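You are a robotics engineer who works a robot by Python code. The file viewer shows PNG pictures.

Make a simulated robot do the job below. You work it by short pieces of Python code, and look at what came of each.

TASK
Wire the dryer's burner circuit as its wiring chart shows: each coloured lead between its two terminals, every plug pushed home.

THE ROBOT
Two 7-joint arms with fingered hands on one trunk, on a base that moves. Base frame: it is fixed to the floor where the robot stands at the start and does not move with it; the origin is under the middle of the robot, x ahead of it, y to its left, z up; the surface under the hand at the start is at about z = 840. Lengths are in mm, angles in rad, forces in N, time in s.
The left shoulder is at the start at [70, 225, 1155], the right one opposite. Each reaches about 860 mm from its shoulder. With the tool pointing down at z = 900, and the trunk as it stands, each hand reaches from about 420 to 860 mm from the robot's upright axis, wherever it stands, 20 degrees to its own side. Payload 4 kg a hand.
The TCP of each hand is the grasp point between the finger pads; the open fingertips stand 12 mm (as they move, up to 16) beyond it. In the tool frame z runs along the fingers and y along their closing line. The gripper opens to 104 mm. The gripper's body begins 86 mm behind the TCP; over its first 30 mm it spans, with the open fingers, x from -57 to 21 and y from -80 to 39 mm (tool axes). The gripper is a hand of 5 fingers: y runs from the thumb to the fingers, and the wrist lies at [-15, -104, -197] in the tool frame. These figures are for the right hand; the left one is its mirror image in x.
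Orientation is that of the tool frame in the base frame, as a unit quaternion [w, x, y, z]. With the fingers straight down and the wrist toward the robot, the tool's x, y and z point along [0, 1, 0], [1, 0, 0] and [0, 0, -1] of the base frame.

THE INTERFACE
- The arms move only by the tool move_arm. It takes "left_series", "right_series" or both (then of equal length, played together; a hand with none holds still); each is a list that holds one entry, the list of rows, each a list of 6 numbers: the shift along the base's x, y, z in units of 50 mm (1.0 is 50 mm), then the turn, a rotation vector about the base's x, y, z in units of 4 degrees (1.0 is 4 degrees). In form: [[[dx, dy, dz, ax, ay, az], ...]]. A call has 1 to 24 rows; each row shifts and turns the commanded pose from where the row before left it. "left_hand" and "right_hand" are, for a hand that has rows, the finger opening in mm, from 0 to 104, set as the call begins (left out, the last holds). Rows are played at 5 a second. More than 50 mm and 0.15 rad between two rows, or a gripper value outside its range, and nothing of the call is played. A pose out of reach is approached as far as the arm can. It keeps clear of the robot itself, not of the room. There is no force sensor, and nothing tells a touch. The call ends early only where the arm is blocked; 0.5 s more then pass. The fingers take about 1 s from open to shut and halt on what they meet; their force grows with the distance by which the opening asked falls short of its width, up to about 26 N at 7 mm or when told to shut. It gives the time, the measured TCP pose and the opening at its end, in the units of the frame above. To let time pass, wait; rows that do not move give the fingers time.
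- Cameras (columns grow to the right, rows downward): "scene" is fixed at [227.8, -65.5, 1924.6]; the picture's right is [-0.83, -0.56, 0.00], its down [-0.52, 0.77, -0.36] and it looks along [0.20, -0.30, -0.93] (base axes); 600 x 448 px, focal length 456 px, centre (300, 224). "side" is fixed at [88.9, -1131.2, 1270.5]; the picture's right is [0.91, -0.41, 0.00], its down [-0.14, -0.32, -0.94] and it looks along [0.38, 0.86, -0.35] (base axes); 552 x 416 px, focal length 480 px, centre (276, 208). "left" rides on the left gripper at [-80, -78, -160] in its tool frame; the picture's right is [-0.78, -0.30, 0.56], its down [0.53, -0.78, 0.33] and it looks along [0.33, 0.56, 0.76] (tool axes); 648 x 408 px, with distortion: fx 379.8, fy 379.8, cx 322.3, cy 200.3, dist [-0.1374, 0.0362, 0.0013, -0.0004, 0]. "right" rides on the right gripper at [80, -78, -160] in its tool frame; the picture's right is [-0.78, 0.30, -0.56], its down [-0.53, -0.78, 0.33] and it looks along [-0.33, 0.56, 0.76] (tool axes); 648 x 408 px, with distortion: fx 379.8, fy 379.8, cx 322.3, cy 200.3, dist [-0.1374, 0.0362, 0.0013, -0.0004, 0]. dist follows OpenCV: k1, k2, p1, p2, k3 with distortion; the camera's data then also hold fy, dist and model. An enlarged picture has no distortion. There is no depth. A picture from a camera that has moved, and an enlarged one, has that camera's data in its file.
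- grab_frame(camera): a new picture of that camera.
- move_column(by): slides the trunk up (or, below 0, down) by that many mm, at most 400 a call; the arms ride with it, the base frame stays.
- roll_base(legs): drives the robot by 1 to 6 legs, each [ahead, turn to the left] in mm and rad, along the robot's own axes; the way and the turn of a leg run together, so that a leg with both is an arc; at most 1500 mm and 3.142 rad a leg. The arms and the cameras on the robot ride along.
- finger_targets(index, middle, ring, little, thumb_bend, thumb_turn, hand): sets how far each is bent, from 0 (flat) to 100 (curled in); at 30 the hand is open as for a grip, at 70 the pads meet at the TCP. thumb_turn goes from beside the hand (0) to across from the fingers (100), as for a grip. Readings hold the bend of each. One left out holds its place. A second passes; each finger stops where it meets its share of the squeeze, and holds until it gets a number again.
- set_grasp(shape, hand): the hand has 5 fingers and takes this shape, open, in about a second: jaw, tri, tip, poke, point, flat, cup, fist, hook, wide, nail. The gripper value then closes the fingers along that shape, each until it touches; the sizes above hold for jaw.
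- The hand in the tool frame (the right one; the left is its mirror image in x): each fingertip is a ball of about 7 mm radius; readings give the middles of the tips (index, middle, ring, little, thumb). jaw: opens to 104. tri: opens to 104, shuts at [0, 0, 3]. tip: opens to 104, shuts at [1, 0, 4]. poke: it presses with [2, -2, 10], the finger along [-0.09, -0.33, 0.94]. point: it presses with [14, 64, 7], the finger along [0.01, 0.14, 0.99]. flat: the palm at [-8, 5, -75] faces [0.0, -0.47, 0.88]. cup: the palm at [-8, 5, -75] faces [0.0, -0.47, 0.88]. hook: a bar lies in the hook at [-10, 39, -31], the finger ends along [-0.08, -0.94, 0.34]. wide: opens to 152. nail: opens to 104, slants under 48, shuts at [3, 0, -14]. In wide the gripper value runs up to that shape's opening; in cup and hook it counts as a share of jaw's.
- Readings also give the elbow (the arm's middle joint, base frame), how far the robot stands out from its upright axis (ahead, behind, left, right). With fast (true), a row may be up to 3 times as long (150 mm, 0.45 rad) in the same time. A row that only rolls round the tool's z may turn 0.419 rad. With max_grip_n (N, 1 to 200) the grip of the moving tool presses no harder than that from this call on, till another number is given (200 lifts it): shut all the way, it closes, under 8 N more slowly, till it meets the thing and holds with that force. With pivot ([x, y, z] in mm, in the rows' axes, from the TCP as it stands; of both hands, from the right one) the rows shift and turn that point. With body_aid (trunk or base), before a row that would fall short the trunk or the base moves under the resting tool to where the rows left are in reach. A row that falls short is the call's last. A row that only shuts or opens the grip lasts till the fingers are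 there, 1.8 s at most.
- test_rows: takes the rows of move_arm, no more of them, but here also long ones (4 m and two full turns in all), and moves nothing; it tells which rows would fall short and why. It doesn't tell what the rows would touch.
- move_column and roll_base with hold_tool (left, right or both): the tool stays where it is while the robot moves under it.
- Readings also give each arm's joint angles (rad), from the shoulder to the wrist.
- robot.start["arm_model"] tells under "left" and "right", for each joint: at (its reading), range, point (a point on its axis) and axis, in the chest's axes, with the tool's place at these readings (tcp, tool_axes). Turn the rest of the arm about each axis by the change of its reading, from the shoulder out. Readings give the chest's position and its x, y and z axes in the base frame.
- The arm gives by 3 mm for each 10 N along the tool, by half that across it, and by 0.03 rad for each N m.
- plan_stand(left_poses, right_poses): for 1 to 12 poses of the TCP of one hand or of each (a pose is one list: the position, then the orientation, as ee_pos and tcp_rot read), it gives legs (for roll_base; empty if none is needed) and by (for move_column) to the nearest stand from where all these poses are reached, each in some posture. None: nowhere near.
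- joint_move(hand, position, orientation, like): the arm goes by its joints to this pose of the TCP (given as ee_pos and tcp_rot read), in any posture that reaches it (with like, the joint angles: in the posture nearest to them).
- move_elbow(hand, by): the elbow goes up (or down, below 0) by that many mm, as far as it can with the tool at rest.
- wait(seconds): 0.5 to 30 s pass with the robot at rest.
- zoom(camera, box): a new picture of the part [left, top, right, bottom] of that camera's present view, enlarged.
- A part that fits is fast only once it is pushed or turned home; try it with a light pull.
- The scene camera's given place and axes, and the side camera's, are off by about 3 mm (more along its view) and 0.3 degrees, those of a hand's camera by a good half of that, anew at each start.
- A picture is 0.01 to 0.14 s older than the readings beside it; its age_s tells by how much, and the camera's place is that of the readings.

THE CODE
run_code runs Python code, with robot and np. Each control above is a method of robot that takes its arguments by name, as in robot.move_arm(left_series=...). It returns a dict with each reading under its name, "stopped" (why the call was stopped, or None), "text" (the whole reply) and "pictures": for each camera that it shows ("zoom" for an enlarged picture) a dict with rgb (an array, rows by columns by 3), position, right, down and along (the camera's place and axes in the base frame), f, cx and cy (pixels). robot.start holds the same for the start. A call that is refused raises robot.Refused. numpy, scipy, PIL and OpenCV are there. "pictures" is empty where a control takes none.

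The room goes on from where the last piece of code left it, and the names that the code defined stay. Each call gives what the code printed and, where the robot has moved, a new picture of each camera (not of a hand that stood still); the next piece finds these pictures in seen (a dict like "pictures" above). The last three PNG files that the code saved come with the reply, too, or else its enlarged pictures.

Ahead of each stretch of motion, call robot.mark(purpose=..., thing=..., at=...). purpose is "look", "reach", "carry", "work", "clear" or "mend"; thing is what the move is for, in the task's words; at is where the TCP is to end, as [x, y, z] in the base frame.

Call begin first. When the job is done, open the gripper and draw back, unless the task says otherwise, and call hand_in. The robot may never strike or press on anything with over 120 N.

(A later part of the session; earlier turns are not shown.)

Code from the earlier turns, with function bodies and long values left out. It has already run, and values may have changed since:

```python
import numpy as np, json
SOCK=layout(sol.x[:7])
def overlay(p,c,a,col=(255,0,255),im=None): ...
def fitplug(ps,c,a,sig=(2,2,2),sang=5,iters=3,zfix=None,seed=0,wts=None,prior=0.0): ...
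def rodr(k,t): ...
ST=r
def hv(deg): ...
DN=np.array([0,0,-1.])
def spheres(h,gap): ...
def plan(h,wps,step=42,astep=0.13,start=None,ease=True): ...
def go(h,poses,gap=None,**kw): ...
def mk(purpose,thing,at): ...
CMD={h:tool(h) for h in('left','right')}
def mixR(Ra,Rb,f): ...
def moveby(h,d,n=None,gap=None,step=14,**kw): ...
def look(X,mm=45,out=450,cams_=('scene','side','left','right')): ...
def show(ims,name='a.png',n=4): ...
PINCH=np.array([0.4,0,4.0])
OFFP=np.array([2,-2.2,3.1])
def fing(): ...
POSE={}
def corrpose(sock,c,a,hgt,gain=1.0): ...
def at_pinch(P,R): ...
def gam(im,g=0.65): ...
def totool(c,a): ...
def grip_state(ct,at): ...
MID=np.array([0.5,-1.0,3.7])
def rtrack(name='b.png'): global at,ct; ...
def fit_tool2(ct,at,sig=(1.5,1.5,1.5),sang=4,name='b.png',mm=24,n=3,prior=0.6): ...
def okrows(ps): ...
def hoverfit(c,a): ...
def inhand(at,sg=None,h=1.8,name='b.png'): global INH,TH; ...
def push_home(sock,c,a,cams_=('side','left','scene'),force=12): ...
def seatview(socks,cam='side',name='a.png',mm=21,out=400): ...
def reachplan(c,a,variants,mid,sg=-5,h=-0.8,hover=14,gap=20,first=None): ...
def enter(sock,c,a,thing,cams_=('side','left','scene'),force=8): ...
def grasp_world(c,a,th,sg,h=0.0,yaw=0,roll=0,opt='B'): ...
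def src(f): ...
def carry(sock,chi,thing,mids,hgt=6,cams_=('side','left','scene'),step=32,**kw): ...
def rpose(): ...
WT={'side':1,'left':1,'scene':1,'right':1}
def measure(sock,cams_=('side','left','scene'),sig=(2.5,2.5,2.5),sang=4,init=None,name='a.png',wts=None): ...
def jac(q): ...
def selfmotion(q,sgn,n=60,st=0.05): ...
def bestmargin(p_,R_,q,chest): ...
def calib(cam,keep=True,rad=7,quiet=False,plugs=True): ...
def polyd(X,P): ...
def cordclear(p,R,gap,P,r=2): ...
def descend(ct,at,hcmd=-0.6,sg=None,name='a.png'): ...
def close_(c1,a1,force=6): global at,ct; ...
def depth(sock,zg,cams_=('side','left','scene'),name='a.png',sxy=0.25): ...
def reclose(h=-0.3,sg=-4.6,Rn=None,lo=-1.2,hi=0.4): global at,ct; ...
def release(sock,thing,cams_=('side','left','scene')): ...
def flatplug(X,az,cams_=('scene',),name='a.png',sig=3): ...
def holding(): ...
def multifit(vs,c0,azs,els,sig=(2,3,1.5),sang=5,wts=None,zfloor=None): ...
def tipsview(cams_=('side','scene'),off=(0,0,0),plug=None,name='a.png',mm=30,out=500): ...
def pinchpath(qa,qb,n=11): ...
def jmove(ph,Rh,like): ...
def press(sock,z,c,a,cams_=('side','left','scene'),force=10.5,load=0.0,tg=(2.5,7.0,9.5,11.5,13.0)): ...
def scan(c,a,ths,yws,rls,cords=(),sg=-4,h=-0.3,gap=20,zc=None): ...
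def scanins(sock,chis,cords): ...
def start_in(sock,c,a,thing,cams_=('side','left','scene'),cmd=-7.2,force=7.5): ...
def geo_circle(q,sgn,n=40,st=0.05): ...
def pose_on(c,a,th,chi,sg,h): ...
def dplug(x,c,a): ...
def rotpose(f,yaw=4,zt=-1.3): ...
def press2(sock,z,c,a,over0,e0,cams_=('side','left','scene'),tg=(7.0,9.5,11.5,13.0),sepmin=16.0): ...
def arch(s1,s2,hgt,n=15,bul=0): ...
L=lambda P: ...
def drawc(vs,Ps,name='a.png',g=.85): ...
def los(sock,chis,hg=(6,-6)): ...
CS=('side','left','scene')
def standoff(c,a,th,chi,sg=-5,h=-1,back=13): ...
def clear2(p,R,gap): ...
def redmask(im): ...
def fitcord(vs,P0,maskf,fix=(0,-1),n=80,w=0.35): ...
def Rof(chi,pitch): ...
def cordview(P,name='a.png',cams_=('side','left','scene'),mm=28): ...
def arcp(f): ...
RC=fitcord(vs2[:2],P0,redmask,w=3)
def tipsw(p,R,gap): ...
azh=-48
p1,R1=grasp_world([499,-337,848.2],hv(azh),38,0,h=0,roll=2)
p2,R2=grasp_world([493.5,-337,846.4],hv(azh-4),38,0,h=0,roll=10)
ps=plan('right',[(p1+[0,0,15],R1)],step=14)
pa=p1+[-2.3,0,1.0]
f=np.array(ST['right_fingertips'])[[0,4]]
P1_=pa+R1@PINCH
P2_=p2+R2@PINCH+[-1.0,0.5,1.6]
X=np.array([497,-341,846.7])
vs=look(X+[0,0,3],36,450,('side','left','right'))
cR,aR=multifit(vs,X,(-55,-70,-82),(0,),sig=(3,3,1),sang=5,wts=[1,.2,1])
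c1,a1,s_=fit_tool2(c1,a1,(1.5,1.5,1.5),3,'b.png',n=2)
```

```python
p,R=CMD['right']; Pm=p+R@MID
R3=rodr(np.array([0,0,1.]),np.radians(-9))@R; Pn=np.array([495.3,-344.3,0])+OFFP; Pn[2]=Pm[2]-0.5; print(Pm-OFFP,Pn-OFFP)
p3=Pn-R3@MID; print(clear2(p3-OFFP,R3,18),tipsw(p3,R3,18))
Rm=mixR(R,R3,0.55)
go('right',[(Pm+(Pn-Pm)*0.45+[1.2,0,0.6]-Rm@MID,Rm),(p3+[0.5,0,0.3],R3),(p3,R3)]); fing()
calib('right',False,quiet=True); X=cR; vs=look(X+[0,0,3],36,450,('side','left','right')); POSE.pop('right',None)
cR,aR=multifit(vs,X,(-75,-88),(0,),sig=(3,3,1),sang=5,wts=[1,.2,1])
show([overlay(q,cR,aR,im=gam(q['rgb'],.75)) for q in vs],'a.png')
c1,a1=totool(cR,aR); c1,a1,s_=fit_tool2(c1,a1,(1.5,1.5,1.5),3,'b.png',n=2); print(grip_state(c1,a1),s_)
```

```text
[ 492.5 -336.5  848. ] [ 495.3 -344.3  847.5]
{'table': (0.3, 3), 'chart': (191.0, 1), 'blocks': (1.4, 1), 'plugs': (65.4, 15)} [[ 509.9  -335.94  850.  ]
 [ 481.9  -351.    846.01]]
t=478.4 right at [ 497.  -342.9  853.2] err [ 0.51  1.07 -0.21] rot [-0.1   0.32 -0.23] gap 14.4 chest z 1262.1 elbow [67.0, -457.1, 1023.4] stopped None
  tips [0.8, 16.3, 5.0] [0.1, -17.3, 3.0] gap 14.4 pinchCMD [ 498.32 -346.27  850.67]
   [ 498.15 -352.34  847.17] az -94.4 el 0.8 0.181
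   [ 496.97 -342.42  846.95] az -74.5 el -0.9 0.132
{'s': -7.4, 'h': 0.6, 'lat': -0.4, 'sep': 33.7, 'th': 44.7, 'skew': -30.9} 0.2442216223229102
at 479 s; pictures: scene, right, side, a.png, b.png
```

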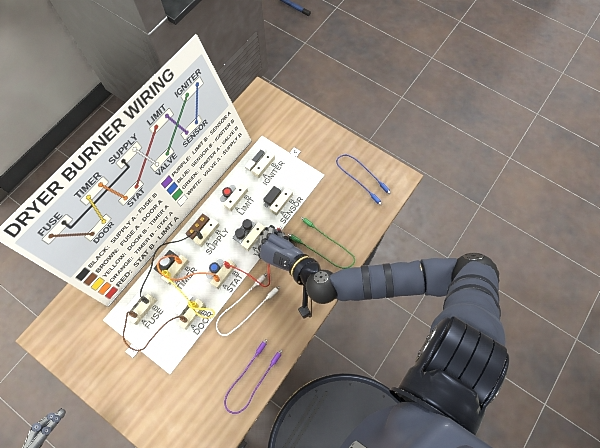

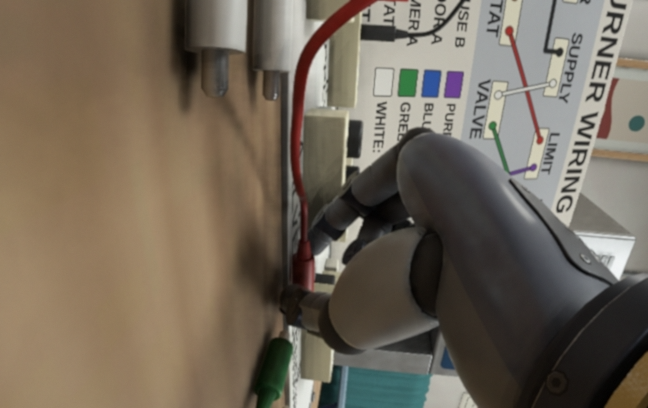

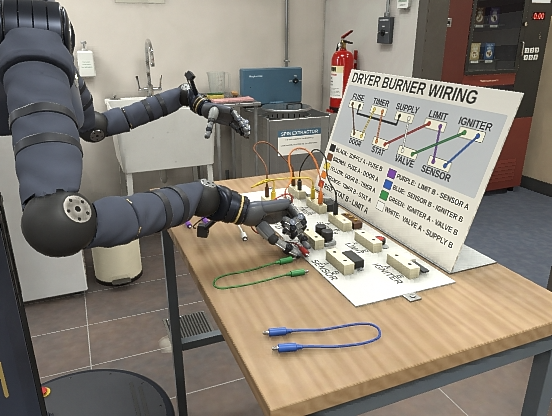

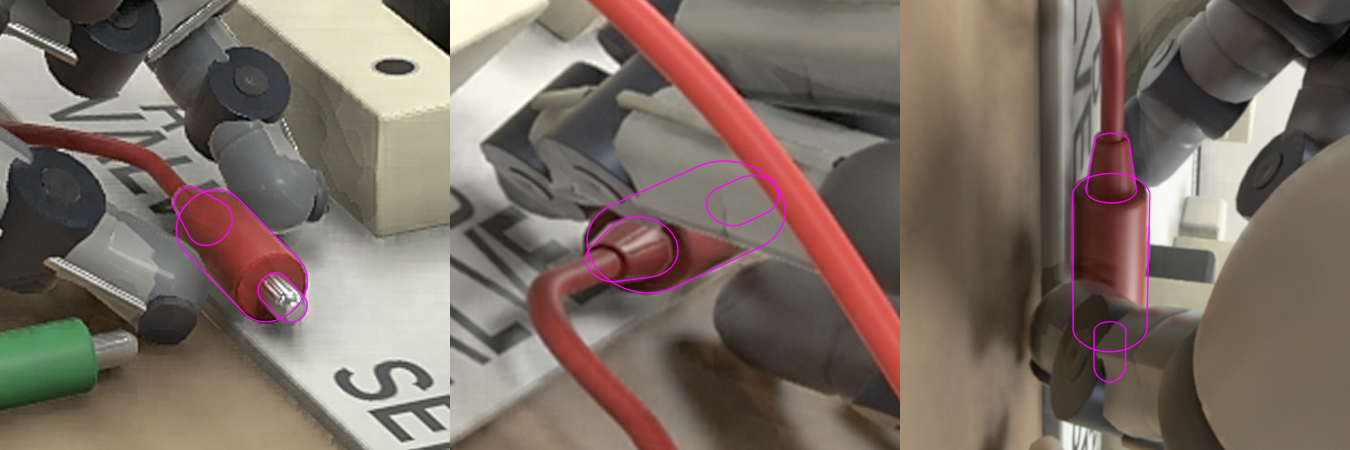

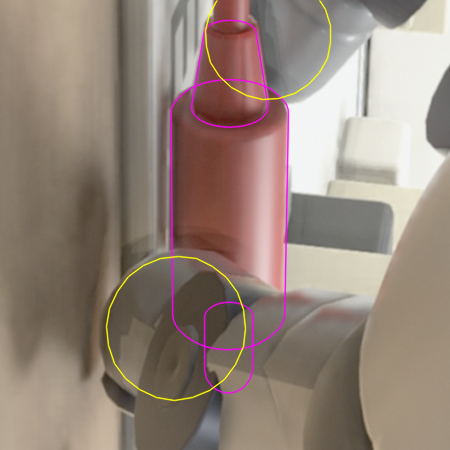

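```python
g1=flatplug(np.array([451,-364,842.75]),5,('side','scene'),name=None); g2=flatplug(np.array([448,-421,842.75]),0,('side','scene'),name=None)
def plugclear(p,R,gap,pl):
    c_,a_=pl; S=spheres('right',gap); X=p+S[:,:3]@R.T; s=np.linspace(-19,20,27); r=np.where(abs(s)<=11,6,np.where(s>0,2.6,3.3))
    D=np.linalg.norm(X[:,None]-(c_+np.outer(s,a_))[None],axis=2)-r[None]-S[:,3:4]; i=np.unravel_index(D.argmin(),D.shape); return round(float(D.min()),1),int(S[i[0],4])
for y in(-375,-383,-390,-397):
    for az in(-70,-78,-86):
        p4,R4=grasp_world([496.5,y,846.4],hv(az),38,0,h=0,roll=10); q=p4-OFFP
        print(y,az,clear2(q,R4,17)['blocks'],plugclear(q,R4,17,g1),plugclear(q,R4,17,g2),'cam',np.round(q+R4@[80,-78,-160]))
```

```text
plug [ 450.63 -365.86  842.75] az 0.7 el -0.0 0.28
plug [ 449.39 -420.57  842.75] az -5.1 el -0.0 0.26
-375 -70 (-5.1, 2) (-3.5, 4) (32.8, 3) cam [ 358. -236.  871.]
-375 -78 (-9.9, 1) (-4.2, 4) (34.3, 3) cam [ 379. -218.  871.]
-375 -86 (-9.0, 1) (-3.4, 3) (36.1, 3) cam [ 402. -203.  871.]
-383 -70 (-5.2, 2) (1.2, 4) (25.7, 3) cam [ 358. -244.  871.]
-383 -78 (-8.1, 2) (-1.6, 4) (27.3, 3) cam [ 379. -226.  871.]
-383 -86 (-6.0, 2) (-3.1, 4) (29.0, 3) cam [ 402. -211.  871.]
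-390 -70 (-5.0, 2) (5.8, 4) (19.5, 3) cam [ 358. -251.  871.]
-390 -78 (-4.3, 2) (2.5, 4) (21.1, 3) cam [ 379. -233.  871.]
-390 -86 (-2.3, 2) (0.3, 4) (22.9, 3) cam [ 402. -218.  871.]
-397 -70 (0.1, 2) (7.2, 5) (13.4, 3) cam [ 358. -258.  871.]
-397 -78 (-0.1, 2) (6.4, 5) (14.8, 3) cam [ 379. -240.  871.]
-397 -86 (-2.7, 0) (3.9, 4) (16.5, 3) cam [ 402. -225.  871.]
at 479 s; pictures: 2312_zoom.png, 2313_zoom.png, 2314_zoom.png
```

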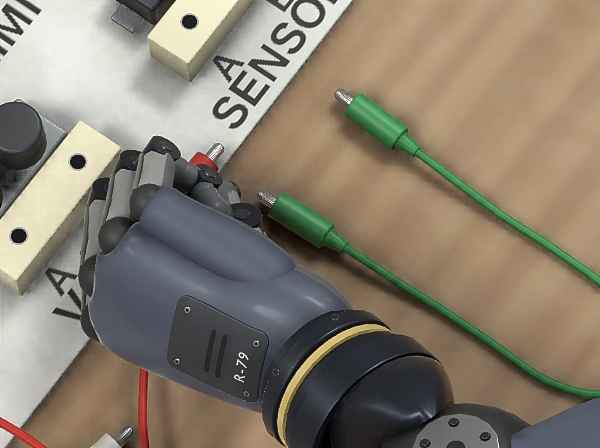

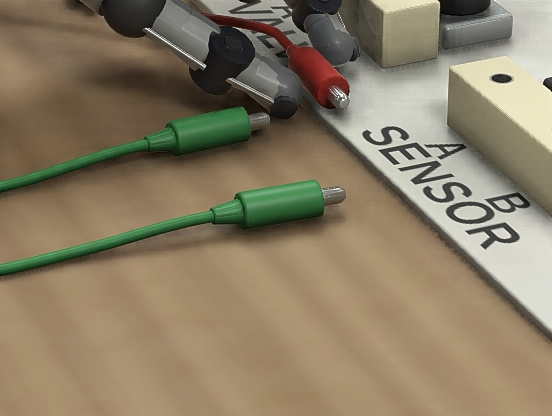

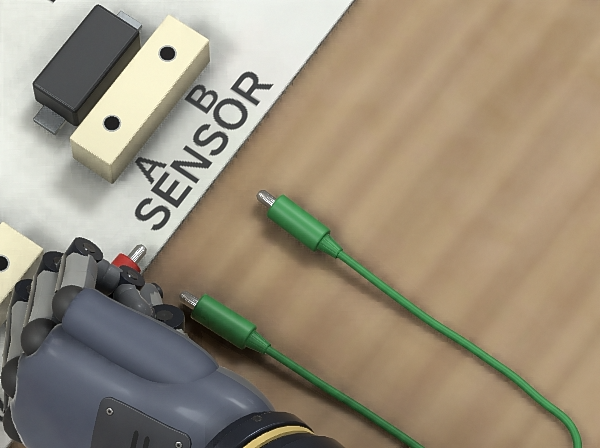

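```python
p,R=CMD['right']; Pm=p+R@MID
R4=rodr(np.array([0,0,1.]),np.radians(7))@R; Pn=np.array([498.2,-353.0,0])+OFFP; Pn[2]=Pm[2]
p4=Pn-R4@MID; print(clear2(p4-OFFP,R4,22),tipsw(p4,R4,22),plugclear(p4-OFFP,R4,22,g1))
go('right',[(Pm+[2.5,0.5,0.8]-R4@MID,R4),(Pm+[3.4,-1,0.8]-R4@MID,R4),(p4+[0.5,2,0.5],R4),(p4,R4)],gap=22); fing()
calib('right',False,quiet=True); X=cR; vs=look(X+[0,0,3],36,450,('side','scene','right')); POSE.pop('right',None)
cR,aR=multifit(vs,X,(-85,-95),(0,),sig=(3,3,1),sang=5,wts=[1,.3,1])
show([overlay(q,cR,aR,im=gam(q['rgb'],.75)) for q in vs],'a.png')
c1,a1=totool(cR,aR); c1,a1,s_=fit_tool2(c1,a1,(1.5,1.5,1.5),3,'b.png',n=2); print(grip_state(c1,a1),s_)
```

```text
{'table': (-0.1, 3), 'chart': (190.6, 1), 'blocks': (0.8, 1), 'plugs': (77.3, 2)} [[ 513.27 -341.77  850.35]
 [ 484.12 -362.44  845.66]] (-1.7, 3)
t=479.7 right at [ 499.2 -353.4  854. ] err [ 0.11 -0.62  0.59] rot [-0.26  0.24  0.03] gap 22.8 chest z 1262.5 elbow [67.6, -479.3, 1051.6] stopped None
  tips [0.4, 17.8, 3.6] [0.3, -19.5, 3.7] gap 22.8 pinchCMD [ 501.19 -354.85  850.67]
   [ 499.45 -353.5   847.41] az -94.1 el 0.4 0.151
   [ 499.23 -353.86  847.41] az -94.2 el 0.7 0.149
{'s': 1.4, 'h': 1.4, 'lat': 2.5, 'sep': 37.3, 'th': 45.2, 'skew': -37.5} 0.28860272580901475
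at 480 s; pictures: scene, right, side, a.png, b.png
```

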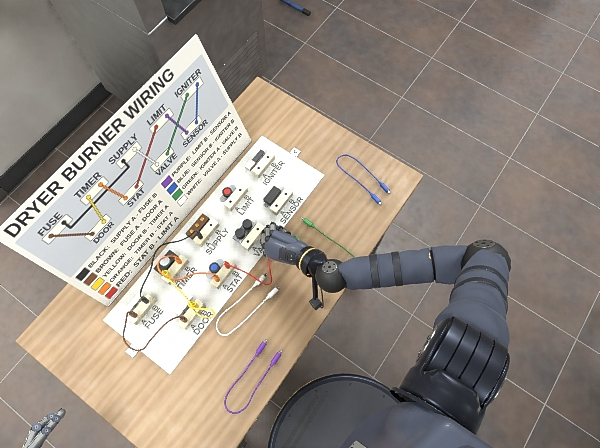

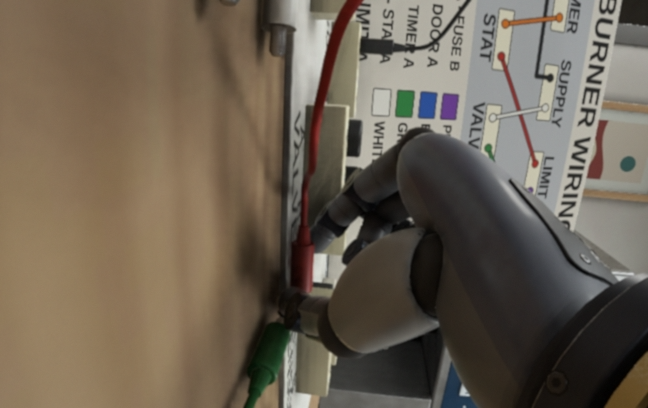

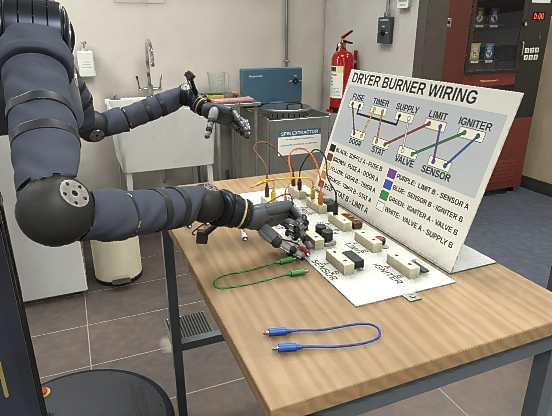

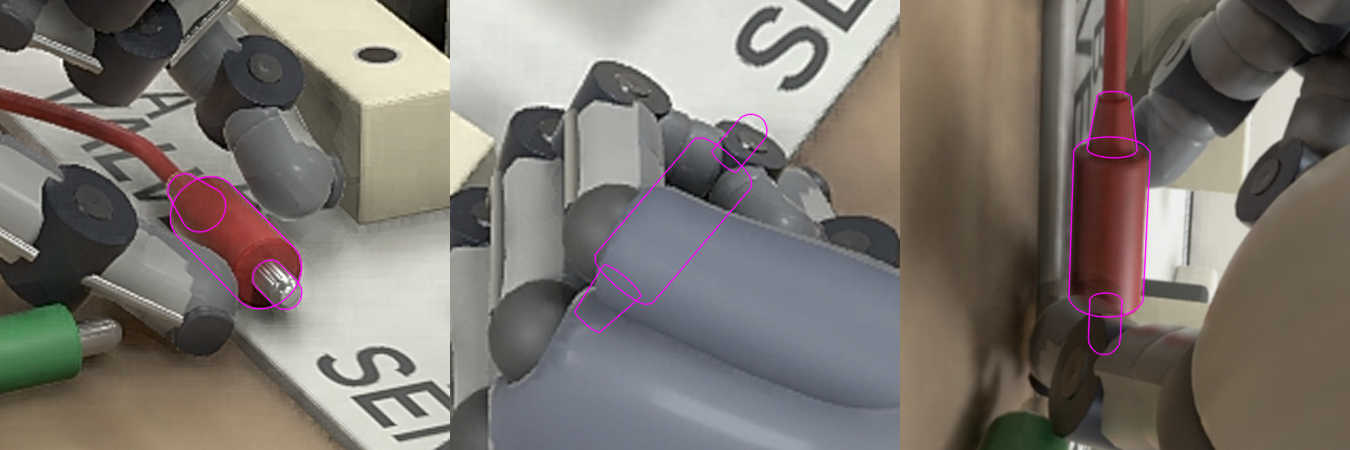

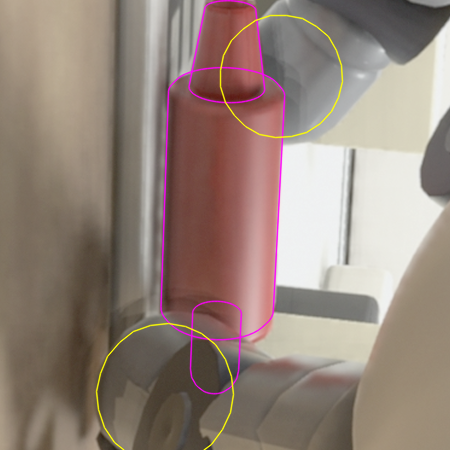

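```python
p,R=CMD['right']; d=np.array([-1.2,0.8,-0.7])
go('right',[(p+d,R),(p+d,R),(p+d,R)],gap=11,max_grip_n=3); fing()
calib('right',False,quiet=True); X=cR+[-1,0,-0.7]; vs=look(X+[0,0,3],36,450,('side','scene','right')); POSE.pop('right',None)
cR,aR=multifit(vs,X,(-58,-70,-82),(0,),sig=(3,3,1),sang=5,wts=[1,.3,1])
show([overlay(q,cR,aR,im=gam(q['rgb'],.75)) for q in vs],'a.png')
c1,a1=totool(cR,aR); c1,a1,s_=fit_tool2(c1,a1,(1.5,1.5,1.5),3,'b.png',n=2); print(grip_state(c1,a1),s_)
```

```text
t=480.7 right at [ 498.5 -352.2  853.8] err [ 0.61 -0.22  1.09] rot [-0.17  0.19  0.08] gap 13.1 chest z 1262.4 elbow [65.7, -475.4, 1051.3] stopped None
  tips [1.4, 12.5, 2.9] [-0.1, -13.3, 3.1] gap 13.1 pinchCMD [ 499.99 -354.05  849.97]
   [ 497.74 -354.07  847.83] az -64.3 el -1.9 0.14
   [ 497.68 -354.22  847.86] az -64.9 el -1.6 0.137
   [ 497.37 -356.07  848.31] az -68.1 el 0.9 0.129
{'s': -2.1, 'h': 1.0, 'lat': 0.1, 'sep': 25.8, 'th': 38.0, 'skew': -7.6} 0.24906190517177218
at 481 s; pictures: scene, right, side, a.png, b.png
```

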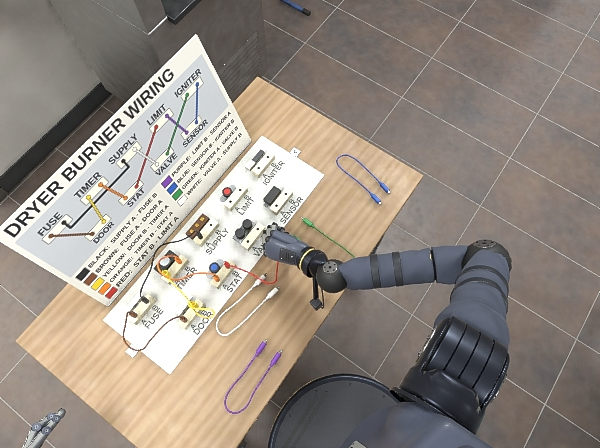

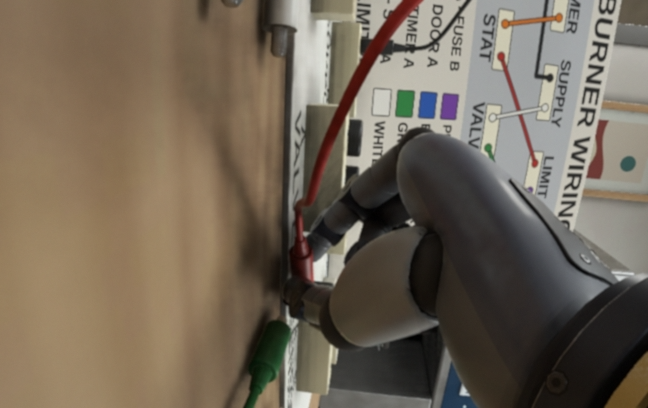

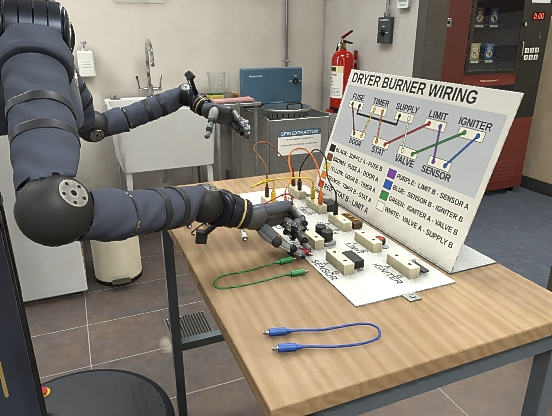

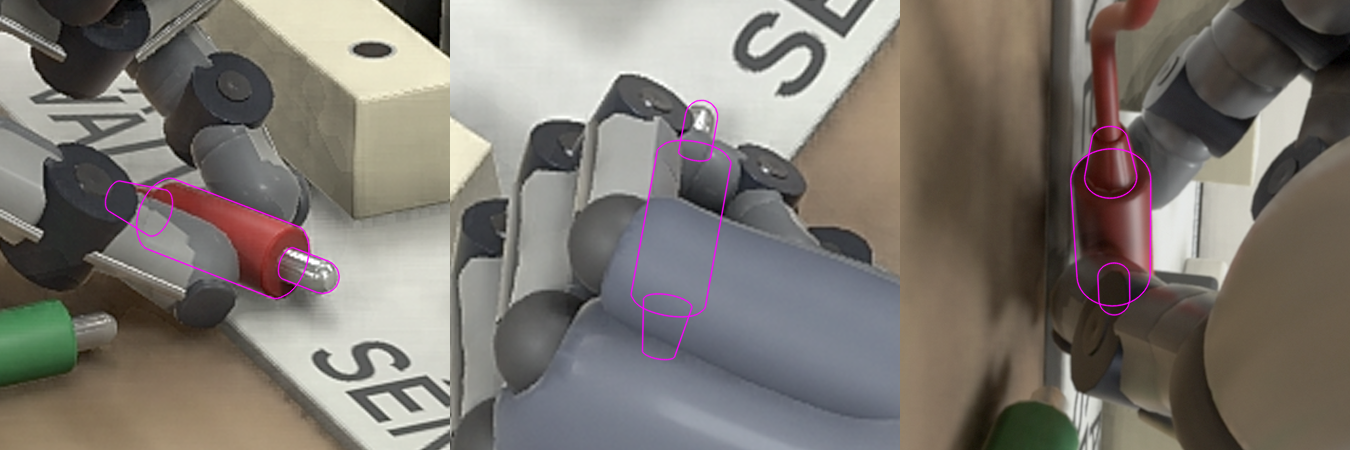

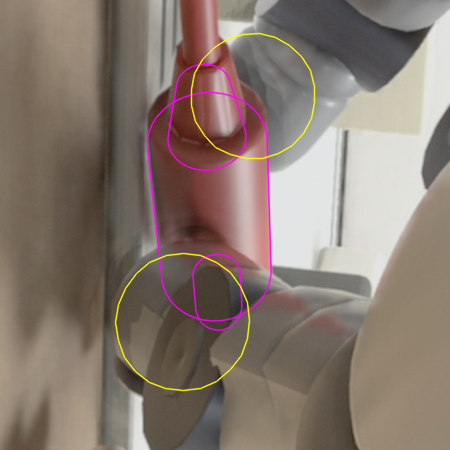

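```python
p,R=CMD['right']; d1=np.array([-2.8,0.3,0.0]); d2=d1+np.array([-1.3,2.2,-1.3])
go('right',[(p+d1,R)])
go('right',[(p+d1,R),(p+(d1+d2)/2,R),(p+d2,R)],gap=16); fing()
calib('right',False,quiet=True); X=cR+[-2.5,0,-1]; vs=look(X+[0,0,3],36,450,('side','scene','right')); POSE.pop('right',None)
cR,aR=multifit(vs,X,(-64,-78),(0,),sig=(3,3,1),sang=5,wts=[1,.3,1])
show([overlay(q,cR,aR,im=gam(q['rgb'],.75)) for q in vs],'a.png')
c1,a1=totool(cR,aR); c1,a1,s_=fit_tool2(c1,a1,(1.5,1.5,1.5),3,'b.png',n=2); print(grip_state(c1,a1),s_)
```

```text
t=481.4 right at [ 495.5 -352.7  853.4] err [ 0.41 -1.02  0.69] rot [-0.32  0.1  -0.  ] gap 10.6 chest z 1262.5 elbow [64.8, -479.0, 1051.2] stopped None
t=482.9 right at [ 494.2 -349.7  852.2] err [ 0.41 -0.22  0.79] rot [-0.26  0.13 -0.04] gap 14.4 chest z 1262.5 elbow [60.4, -476.3, 1049.5] stopped None
  tips [0.9, 14.5, 4.9] [-1.7, -15.2, 2.0] gap 14.4 pinchCMD [ 495.89 -351.55  848.67]
   [ 494.69 -352.15  847.68] az -82.6 el 0.0 0.151
   [ 495.01 -351.7   847.54] az -83.0 el -0.2 0.148
{'s': -0.5, 'h': -0.3, 'lat': 0.8, 'sep': 30.0, 'th': 43.8, 'skew': -30.0} 0.2553064449952346
at 483 s; pictures: scene, right, side, a.png, b.png
```

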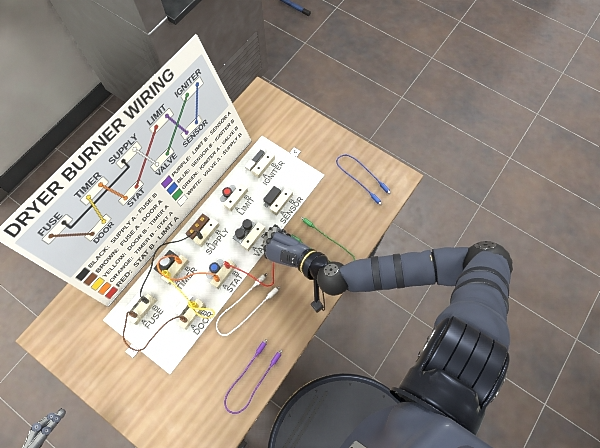

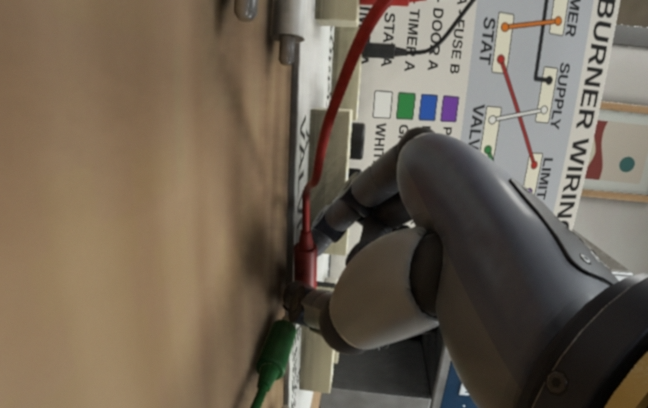

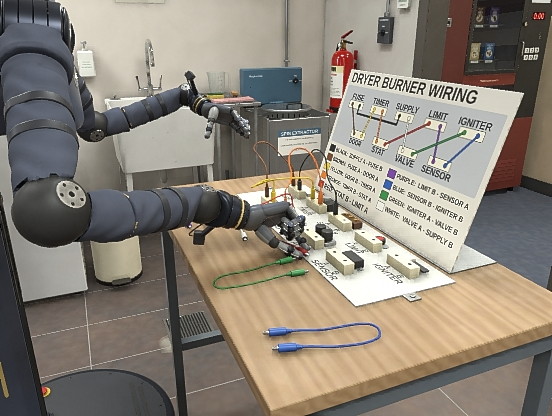

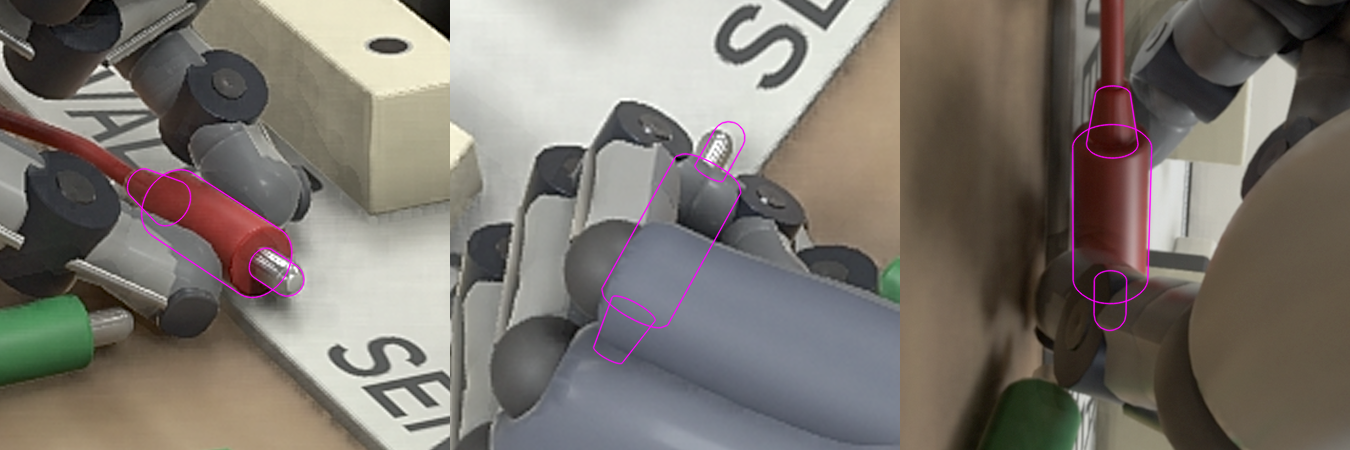

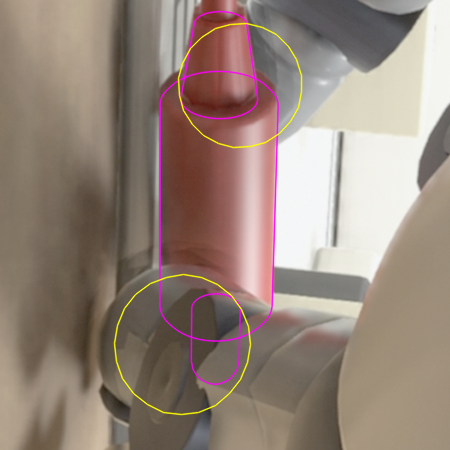

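```python
moveby('right',[0,0,0],2,gap=0,max_grip_n=6); fing(); print(ST['right_bend'])
a2=np.array([-np.sin(np.radians(38)),-0.1,np.cos(np.radians(38))]); a2/=np.linalg.norm(a2)
ct,at,s_=fit_tool2(MID+a2*3,a2,(1.5,1.5,1.5),5,mm=22); g=grip_state(ct,at); print('closed',g,round(s_,2),holding())
vs=look(cR+[0,0,3],30,520,('side','left')); show([gam(q['rgb'],.7) for q in vs],'a.png')
```

```text
t=483.8 right at [ 494.4 -349.6  852.3] err [ 0.61 -0.12  0.89] rot [-0.26  0.13 -0.04] gap 10.5 chest z 1262.4 elbow [60.4, -476.3, 1049.5] stopped None
  tips [1.5, 11.2, 4.4] [-0.8, -13.1, 2.2] gap 10.5 pinchCMD [ 495.89 -351.55  848.67]
[67.0, 95.0, 97.0, 98.0, 66.0, 100.0]
closed {'s': -2.8, 'h': -1.0, 'lat': 0.6, 'sep': 24.5, 'th': 38.3, 'skew': -7.2} 0.21 True
at 484 s; pictures: scene, right, side, b.png, a.png
```

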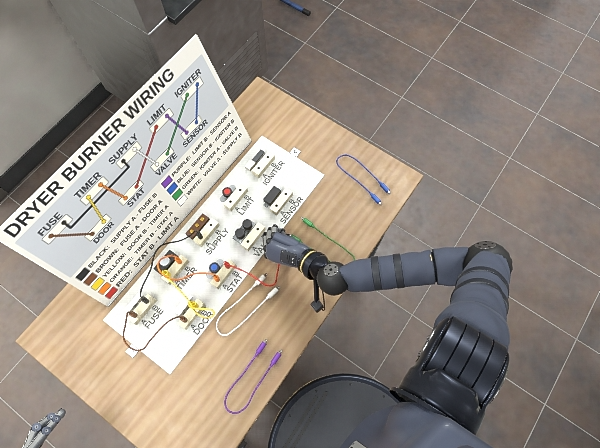

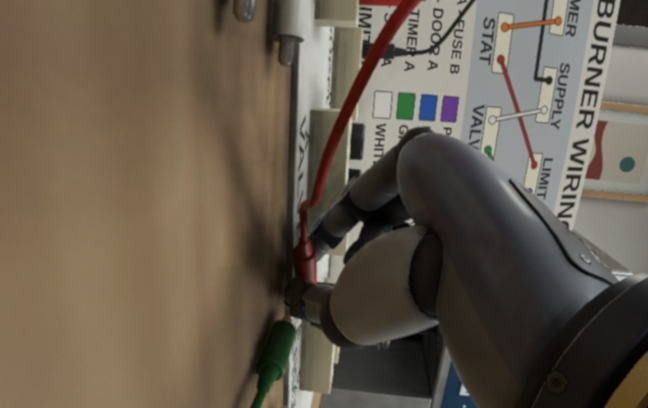

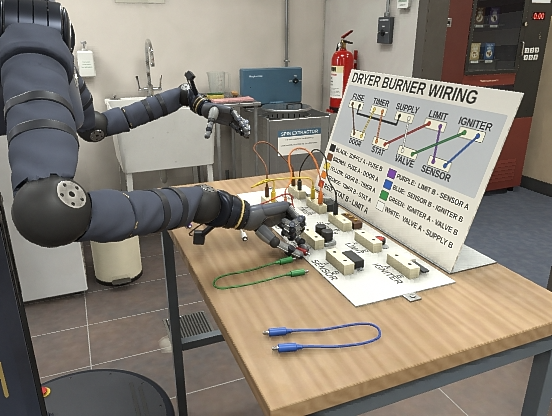

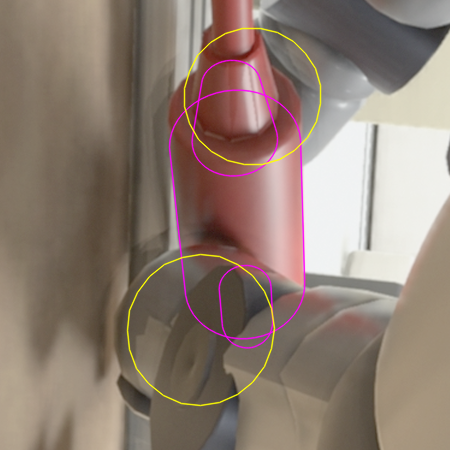

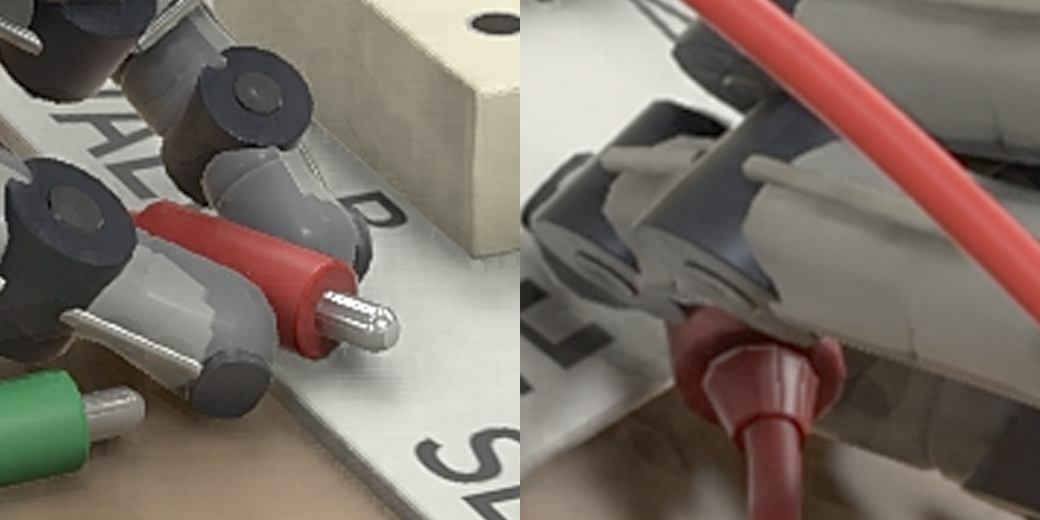

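```python
mk('carry','red plug to LIMIT A',SOCK['LIMIT A']+[0,0,35])
moveby('right',[-1,0,22],2); fing(); print(holding())
best=[]
for s0 in(-3,0,2):
    best.append(fit_tool2(MID-a2*s0,a2,(1.5,1.5,1.5),5,mm=22))
best.sort(key=lambda r:-r[2]); ct,at,s_=fit_tool2(best[0][0],best[0][1],(.7,.7,.7),2,mm=22); g=grip_state(ct,at); print(g,round(s_,2))
p,R=CMD['right']; cw=p-OFFP+R@ct; aw=R@at
vs=look(cw,28,480,('side','left')); c,a,s_=fitplug(vs,cw,aw,(2,2,2),4,wts=[1,.4]); print(c-cw,a,aw,s_, grip_state(R.T@(c-p+OFFP),R.T@a))
show([overlay(q,c,a,im=gam(q['rgb'],.7)) for q in vs],'a.png')
```

```text
t=484.6 right at [ 491.8 -348.3  873.2] err [-0.99  1.18 -0.21] rot [-0.07  0.26 -0.02] gap 9.6 chest z 1262.4 elbow [64.8, -487.7, 1061.5] stopped None
  tips [1.5, 11.2, 4.4] [-0.8, -13.1, 2.2] gap 9.6 pinchCMD [ 494.89 -351.55  870.67]
True
{'s': 1.5, 'h': -0.8, 'lat': 2.2, 'sep': 24.5, 'th': 38.3, 'skew': -8.9} 0.32
[-1.18 -0.35 -0.96] [ 0.43 -0.9  -0.02] [ 0.46 -0.89 -0.02] 0.18303332271346126 {'s': 1.8, 'h': 0.1, 'lat': 1.0, 'sep': 24.5, 'th': 38.9, 'skew': -10.7}
at 485 s; pictures: scene, right, side, b.png, a.png
```

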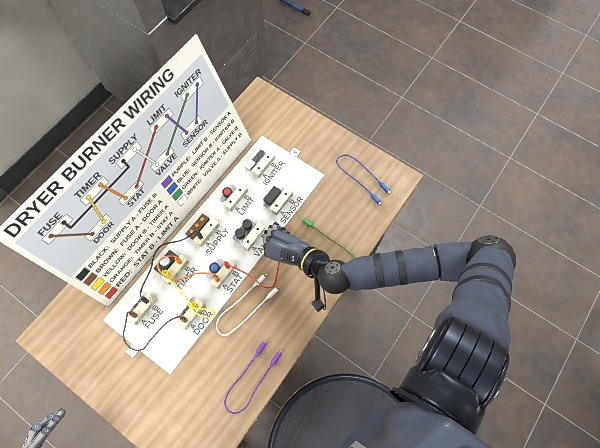

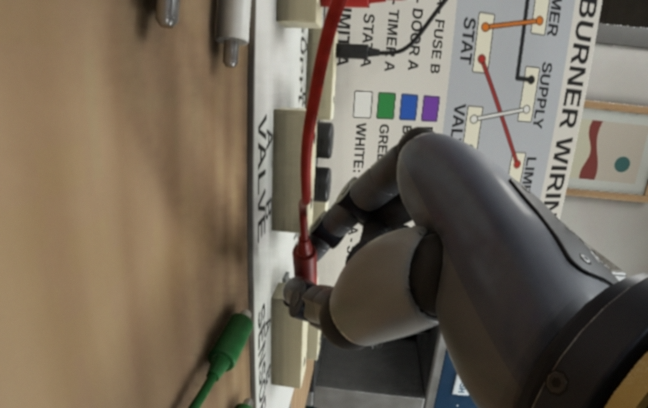

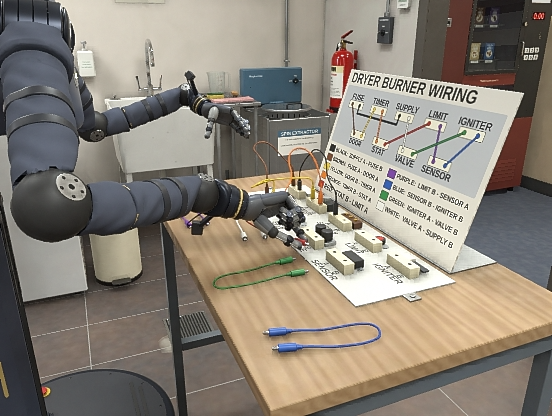

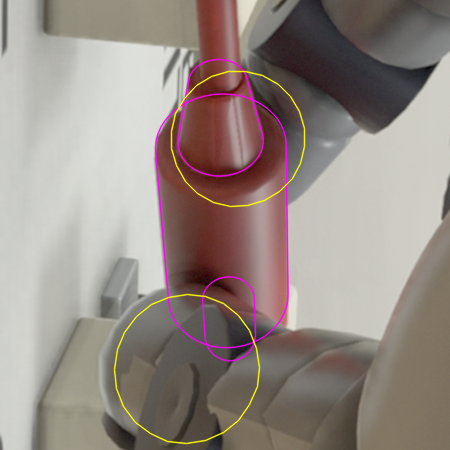

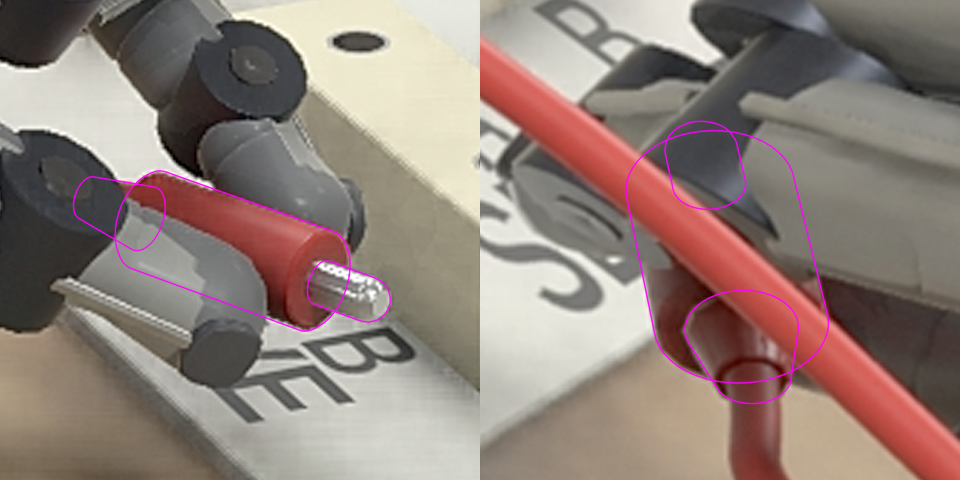

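```python
ct=(ct+R.T@(c-p+OFFP))/2; at=at+R.T@a; at/=np.linalg.norm(at)
INH=(ct,at); TH=38.5; SKIP=['LIMIT A']; WT['side']=1
los('LIMIT A',(65,75,85))
res=carry('LIMIT A',78,'red plug to LIMIT A',[([505,-356,905],0.18),([570,-362,925],0.68)],cams_=CS,step=34)
if res: c,a=res; print(ST['right_joint angles']); ct,at,s_=fit_tool2(ct,at,(1.3,1.3,1.3),4,mm=22); print(grip_state(ct,at),round(s_,2))
```

```text
65 [[2, -8], [10, 2], [-7, -3]] 0.93
75 [[7, 0], [11, 3], [-6, -2]] 0.96
85 [[10, 1], [12, 4], [-4, -2]] 0.97
at home {'table': (39.7, 13), 'chart': (52.5, 1), 'blocks': (13.7, 13), 'plugs': (103.4, 3)}
(17, 0.42, {'table': (38.8, 4, 0), 'chart': (59.1, 1, 16), 'blocks': (17.0, 1, 0), 'plugs': (81.4, 2, 0)})
t=488.3 right at [ 640.9 -355.7  895.4] err [ 0.85 -1.01  0.02] rot [ 0.01 -0.05 -0.07] gap 9.4 chest z 1262.5 elbow [183.3, -472.3, 1077.7] stopped None
  tips [1.5, 11.2, 4.4] [-0.8, -13.1, 2.2] gap 9.4 pinchCMD [ 641.11 -352.04  892.54]
calib left [ 0.13 -0.28 -0.2  -0.01 -0.01 -0.02] {'SUPPLY B': 0.1, 'VALVE A': 0.0, 'VALVE B': 0.1, 'FUSE A*': 0.3, 'DOOR A*': 0.2, 'SUPPLY A*': 0.2, 'FUSE B*': 0.4, 'TIMER A*': 0.8, 'STAT A*': 0.2, 'TIMER B*': 0.5}
tip-socket [ 2.43 -3.95  5.71] lean deg (tip toward x,y) [ 2.93 -7.72] score 0.25
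[0.469, 0.887, -0.565, 1.279, 1.578, -0.482, 0.105]
{'s': 2.5, 'h': -1.4, 'lat': 0.3, 'sep': 24.5, 'th': 45.4, 'skew': -4.3} 0.33
at 489 s; pictures: scene, right, side, a.png, b.png
```

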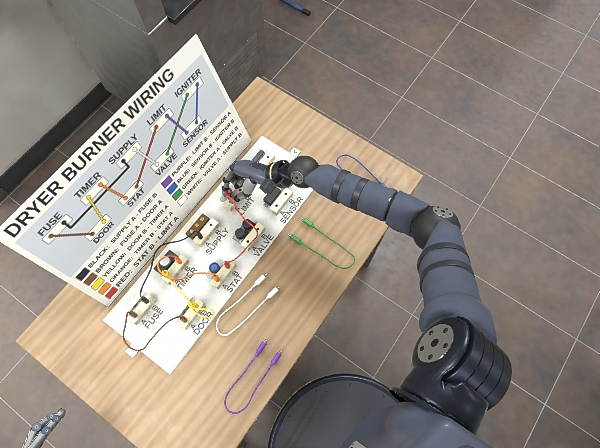

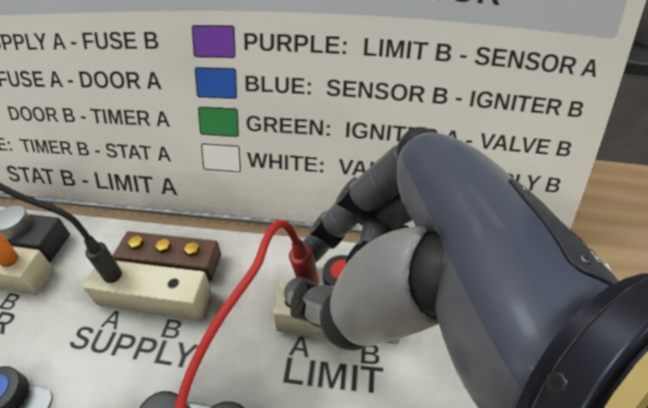

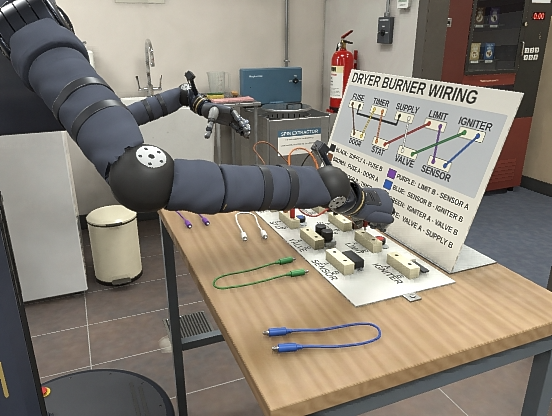

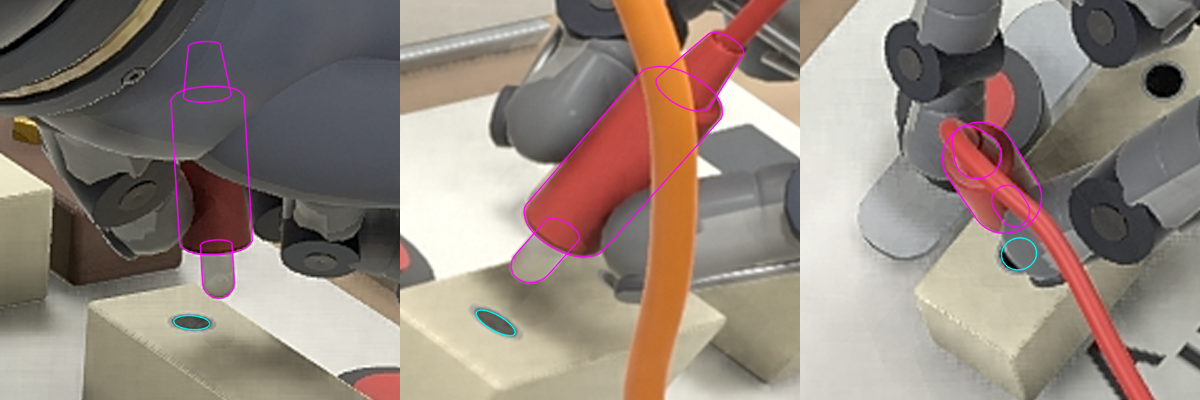

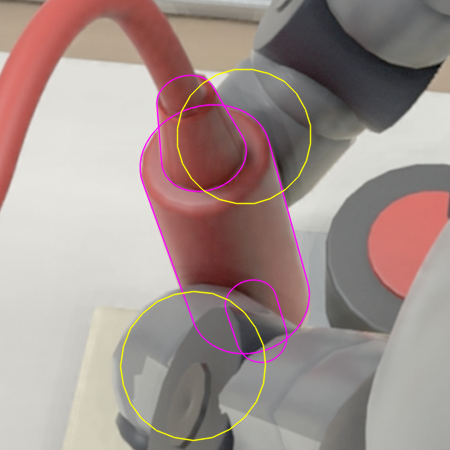

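```python
sock='LIMIT A'
p,R=corrpose(sock,c,a,1.8,0.85); p0,R0=CMD['right']; print(clear2(p-OFFP-[0,0,12],R,12))
mk('work','red plug into LIMIT A',p+[0,0,-11])
go('right',[(p0+(p-p0)*0.55+[0,0,1],mixR(R0,R,0.6)),(p,R)])
c,a=measure(sock,CS,sig=(1.3,1.3,1.3),sang=2.5,init=(SOCK[sock]+[0,0,24.1],DN)); fing()
```

```text
{'table': (27.7, 3), 'chart': (55.0, 2), 'blocks': (0.4, 0), 'plugs': (100.4, 3)}
t=489.3 right at [ 639.6 -354.4  892. ] err [ 0.96 -0.96  0.32] rot [ 0.05 -0.05  0.19] gap 9.4 chest z 1262.5 elbow [187.7, -467.3, 1066.4] stopped None
tip-socket [-0.58 -2.04  2.79] lean deg (tip toward x,y) [ 1.69 -2.29] score 0.22
  tips [1.5, 11.2, 4.4] [-0.8, -13.1, 2.2] gap 9.4 pinchCMD [ 639.59 -350.49  889.13]
at 489 s; pictures: scene, right, side, a.png
```

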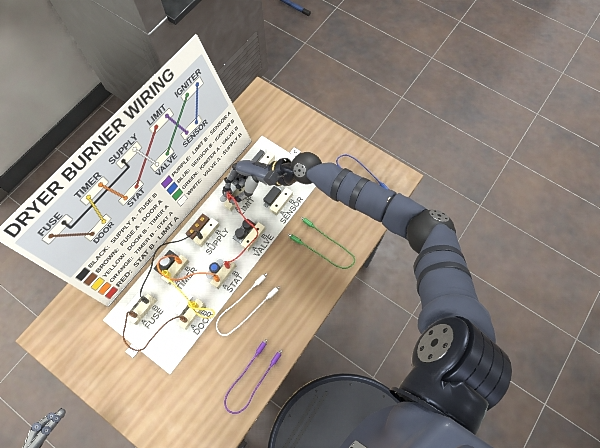

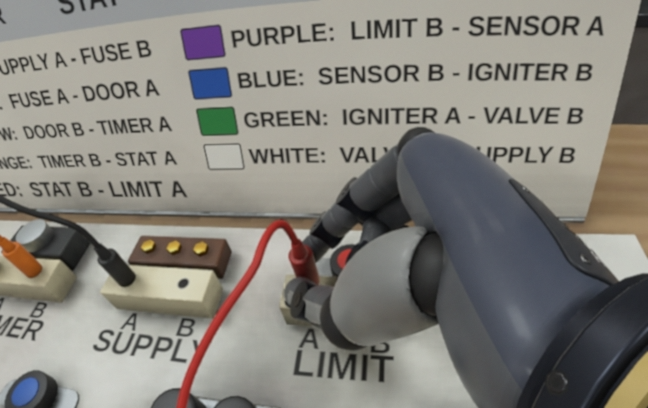

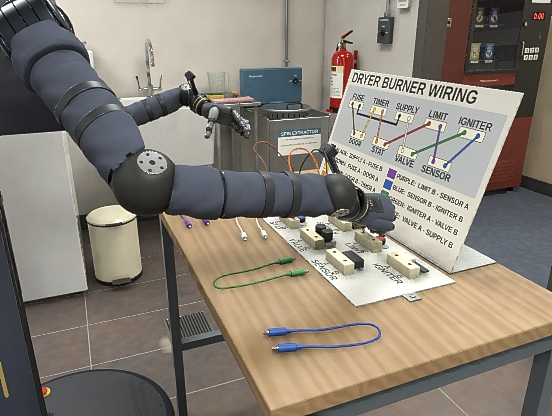

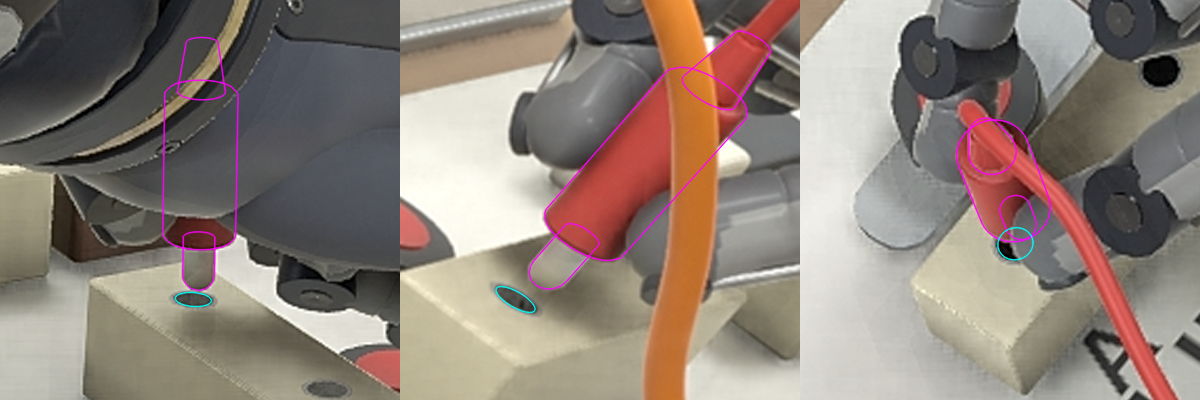

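```python
p,R=CMD['right']; d=np.array([0.7,2.1,0])
go('right',[(p+d+[0,0,-1.5],R),(p+d+[0,0,-4.2],R)])
WT['side']=0.4
z,c,a=depth(sock,-1.2,CS,sxy=0.8); rtrack(); print(grip_state(ct,at)); fing()
```

```text
t=490.7 right at [ 638.6 -352.9  886.8] err [-0.74 -1.56 -0.68] rot [-0.05 -0.18  0.31] gap 9.4 chest z 1262.5 elbow [185.2, -461.4, 1063.7] stopped None
depth: tip-socket [ 0.15  0.22 -1.4 ] lean [ 2.82 -2.75] score 0.17
  in-hand shift [0.5  0.03 0.22] turn 3.0 th 47.7 score 0.31
{'s': 2.7, 'h': -1.0, 'lat': 0.3, 'sep': 24.5, 'th': 47.7, 'skew': -2.4}
  tips [1.5, 11.2, 4.4] [-0.8, -13.1, 2.2] gap 9.4 pinchCMD [ 640.29 -348.39  884.93]
at 491 s; pictures: scene, right, side, a.png, b.png
```

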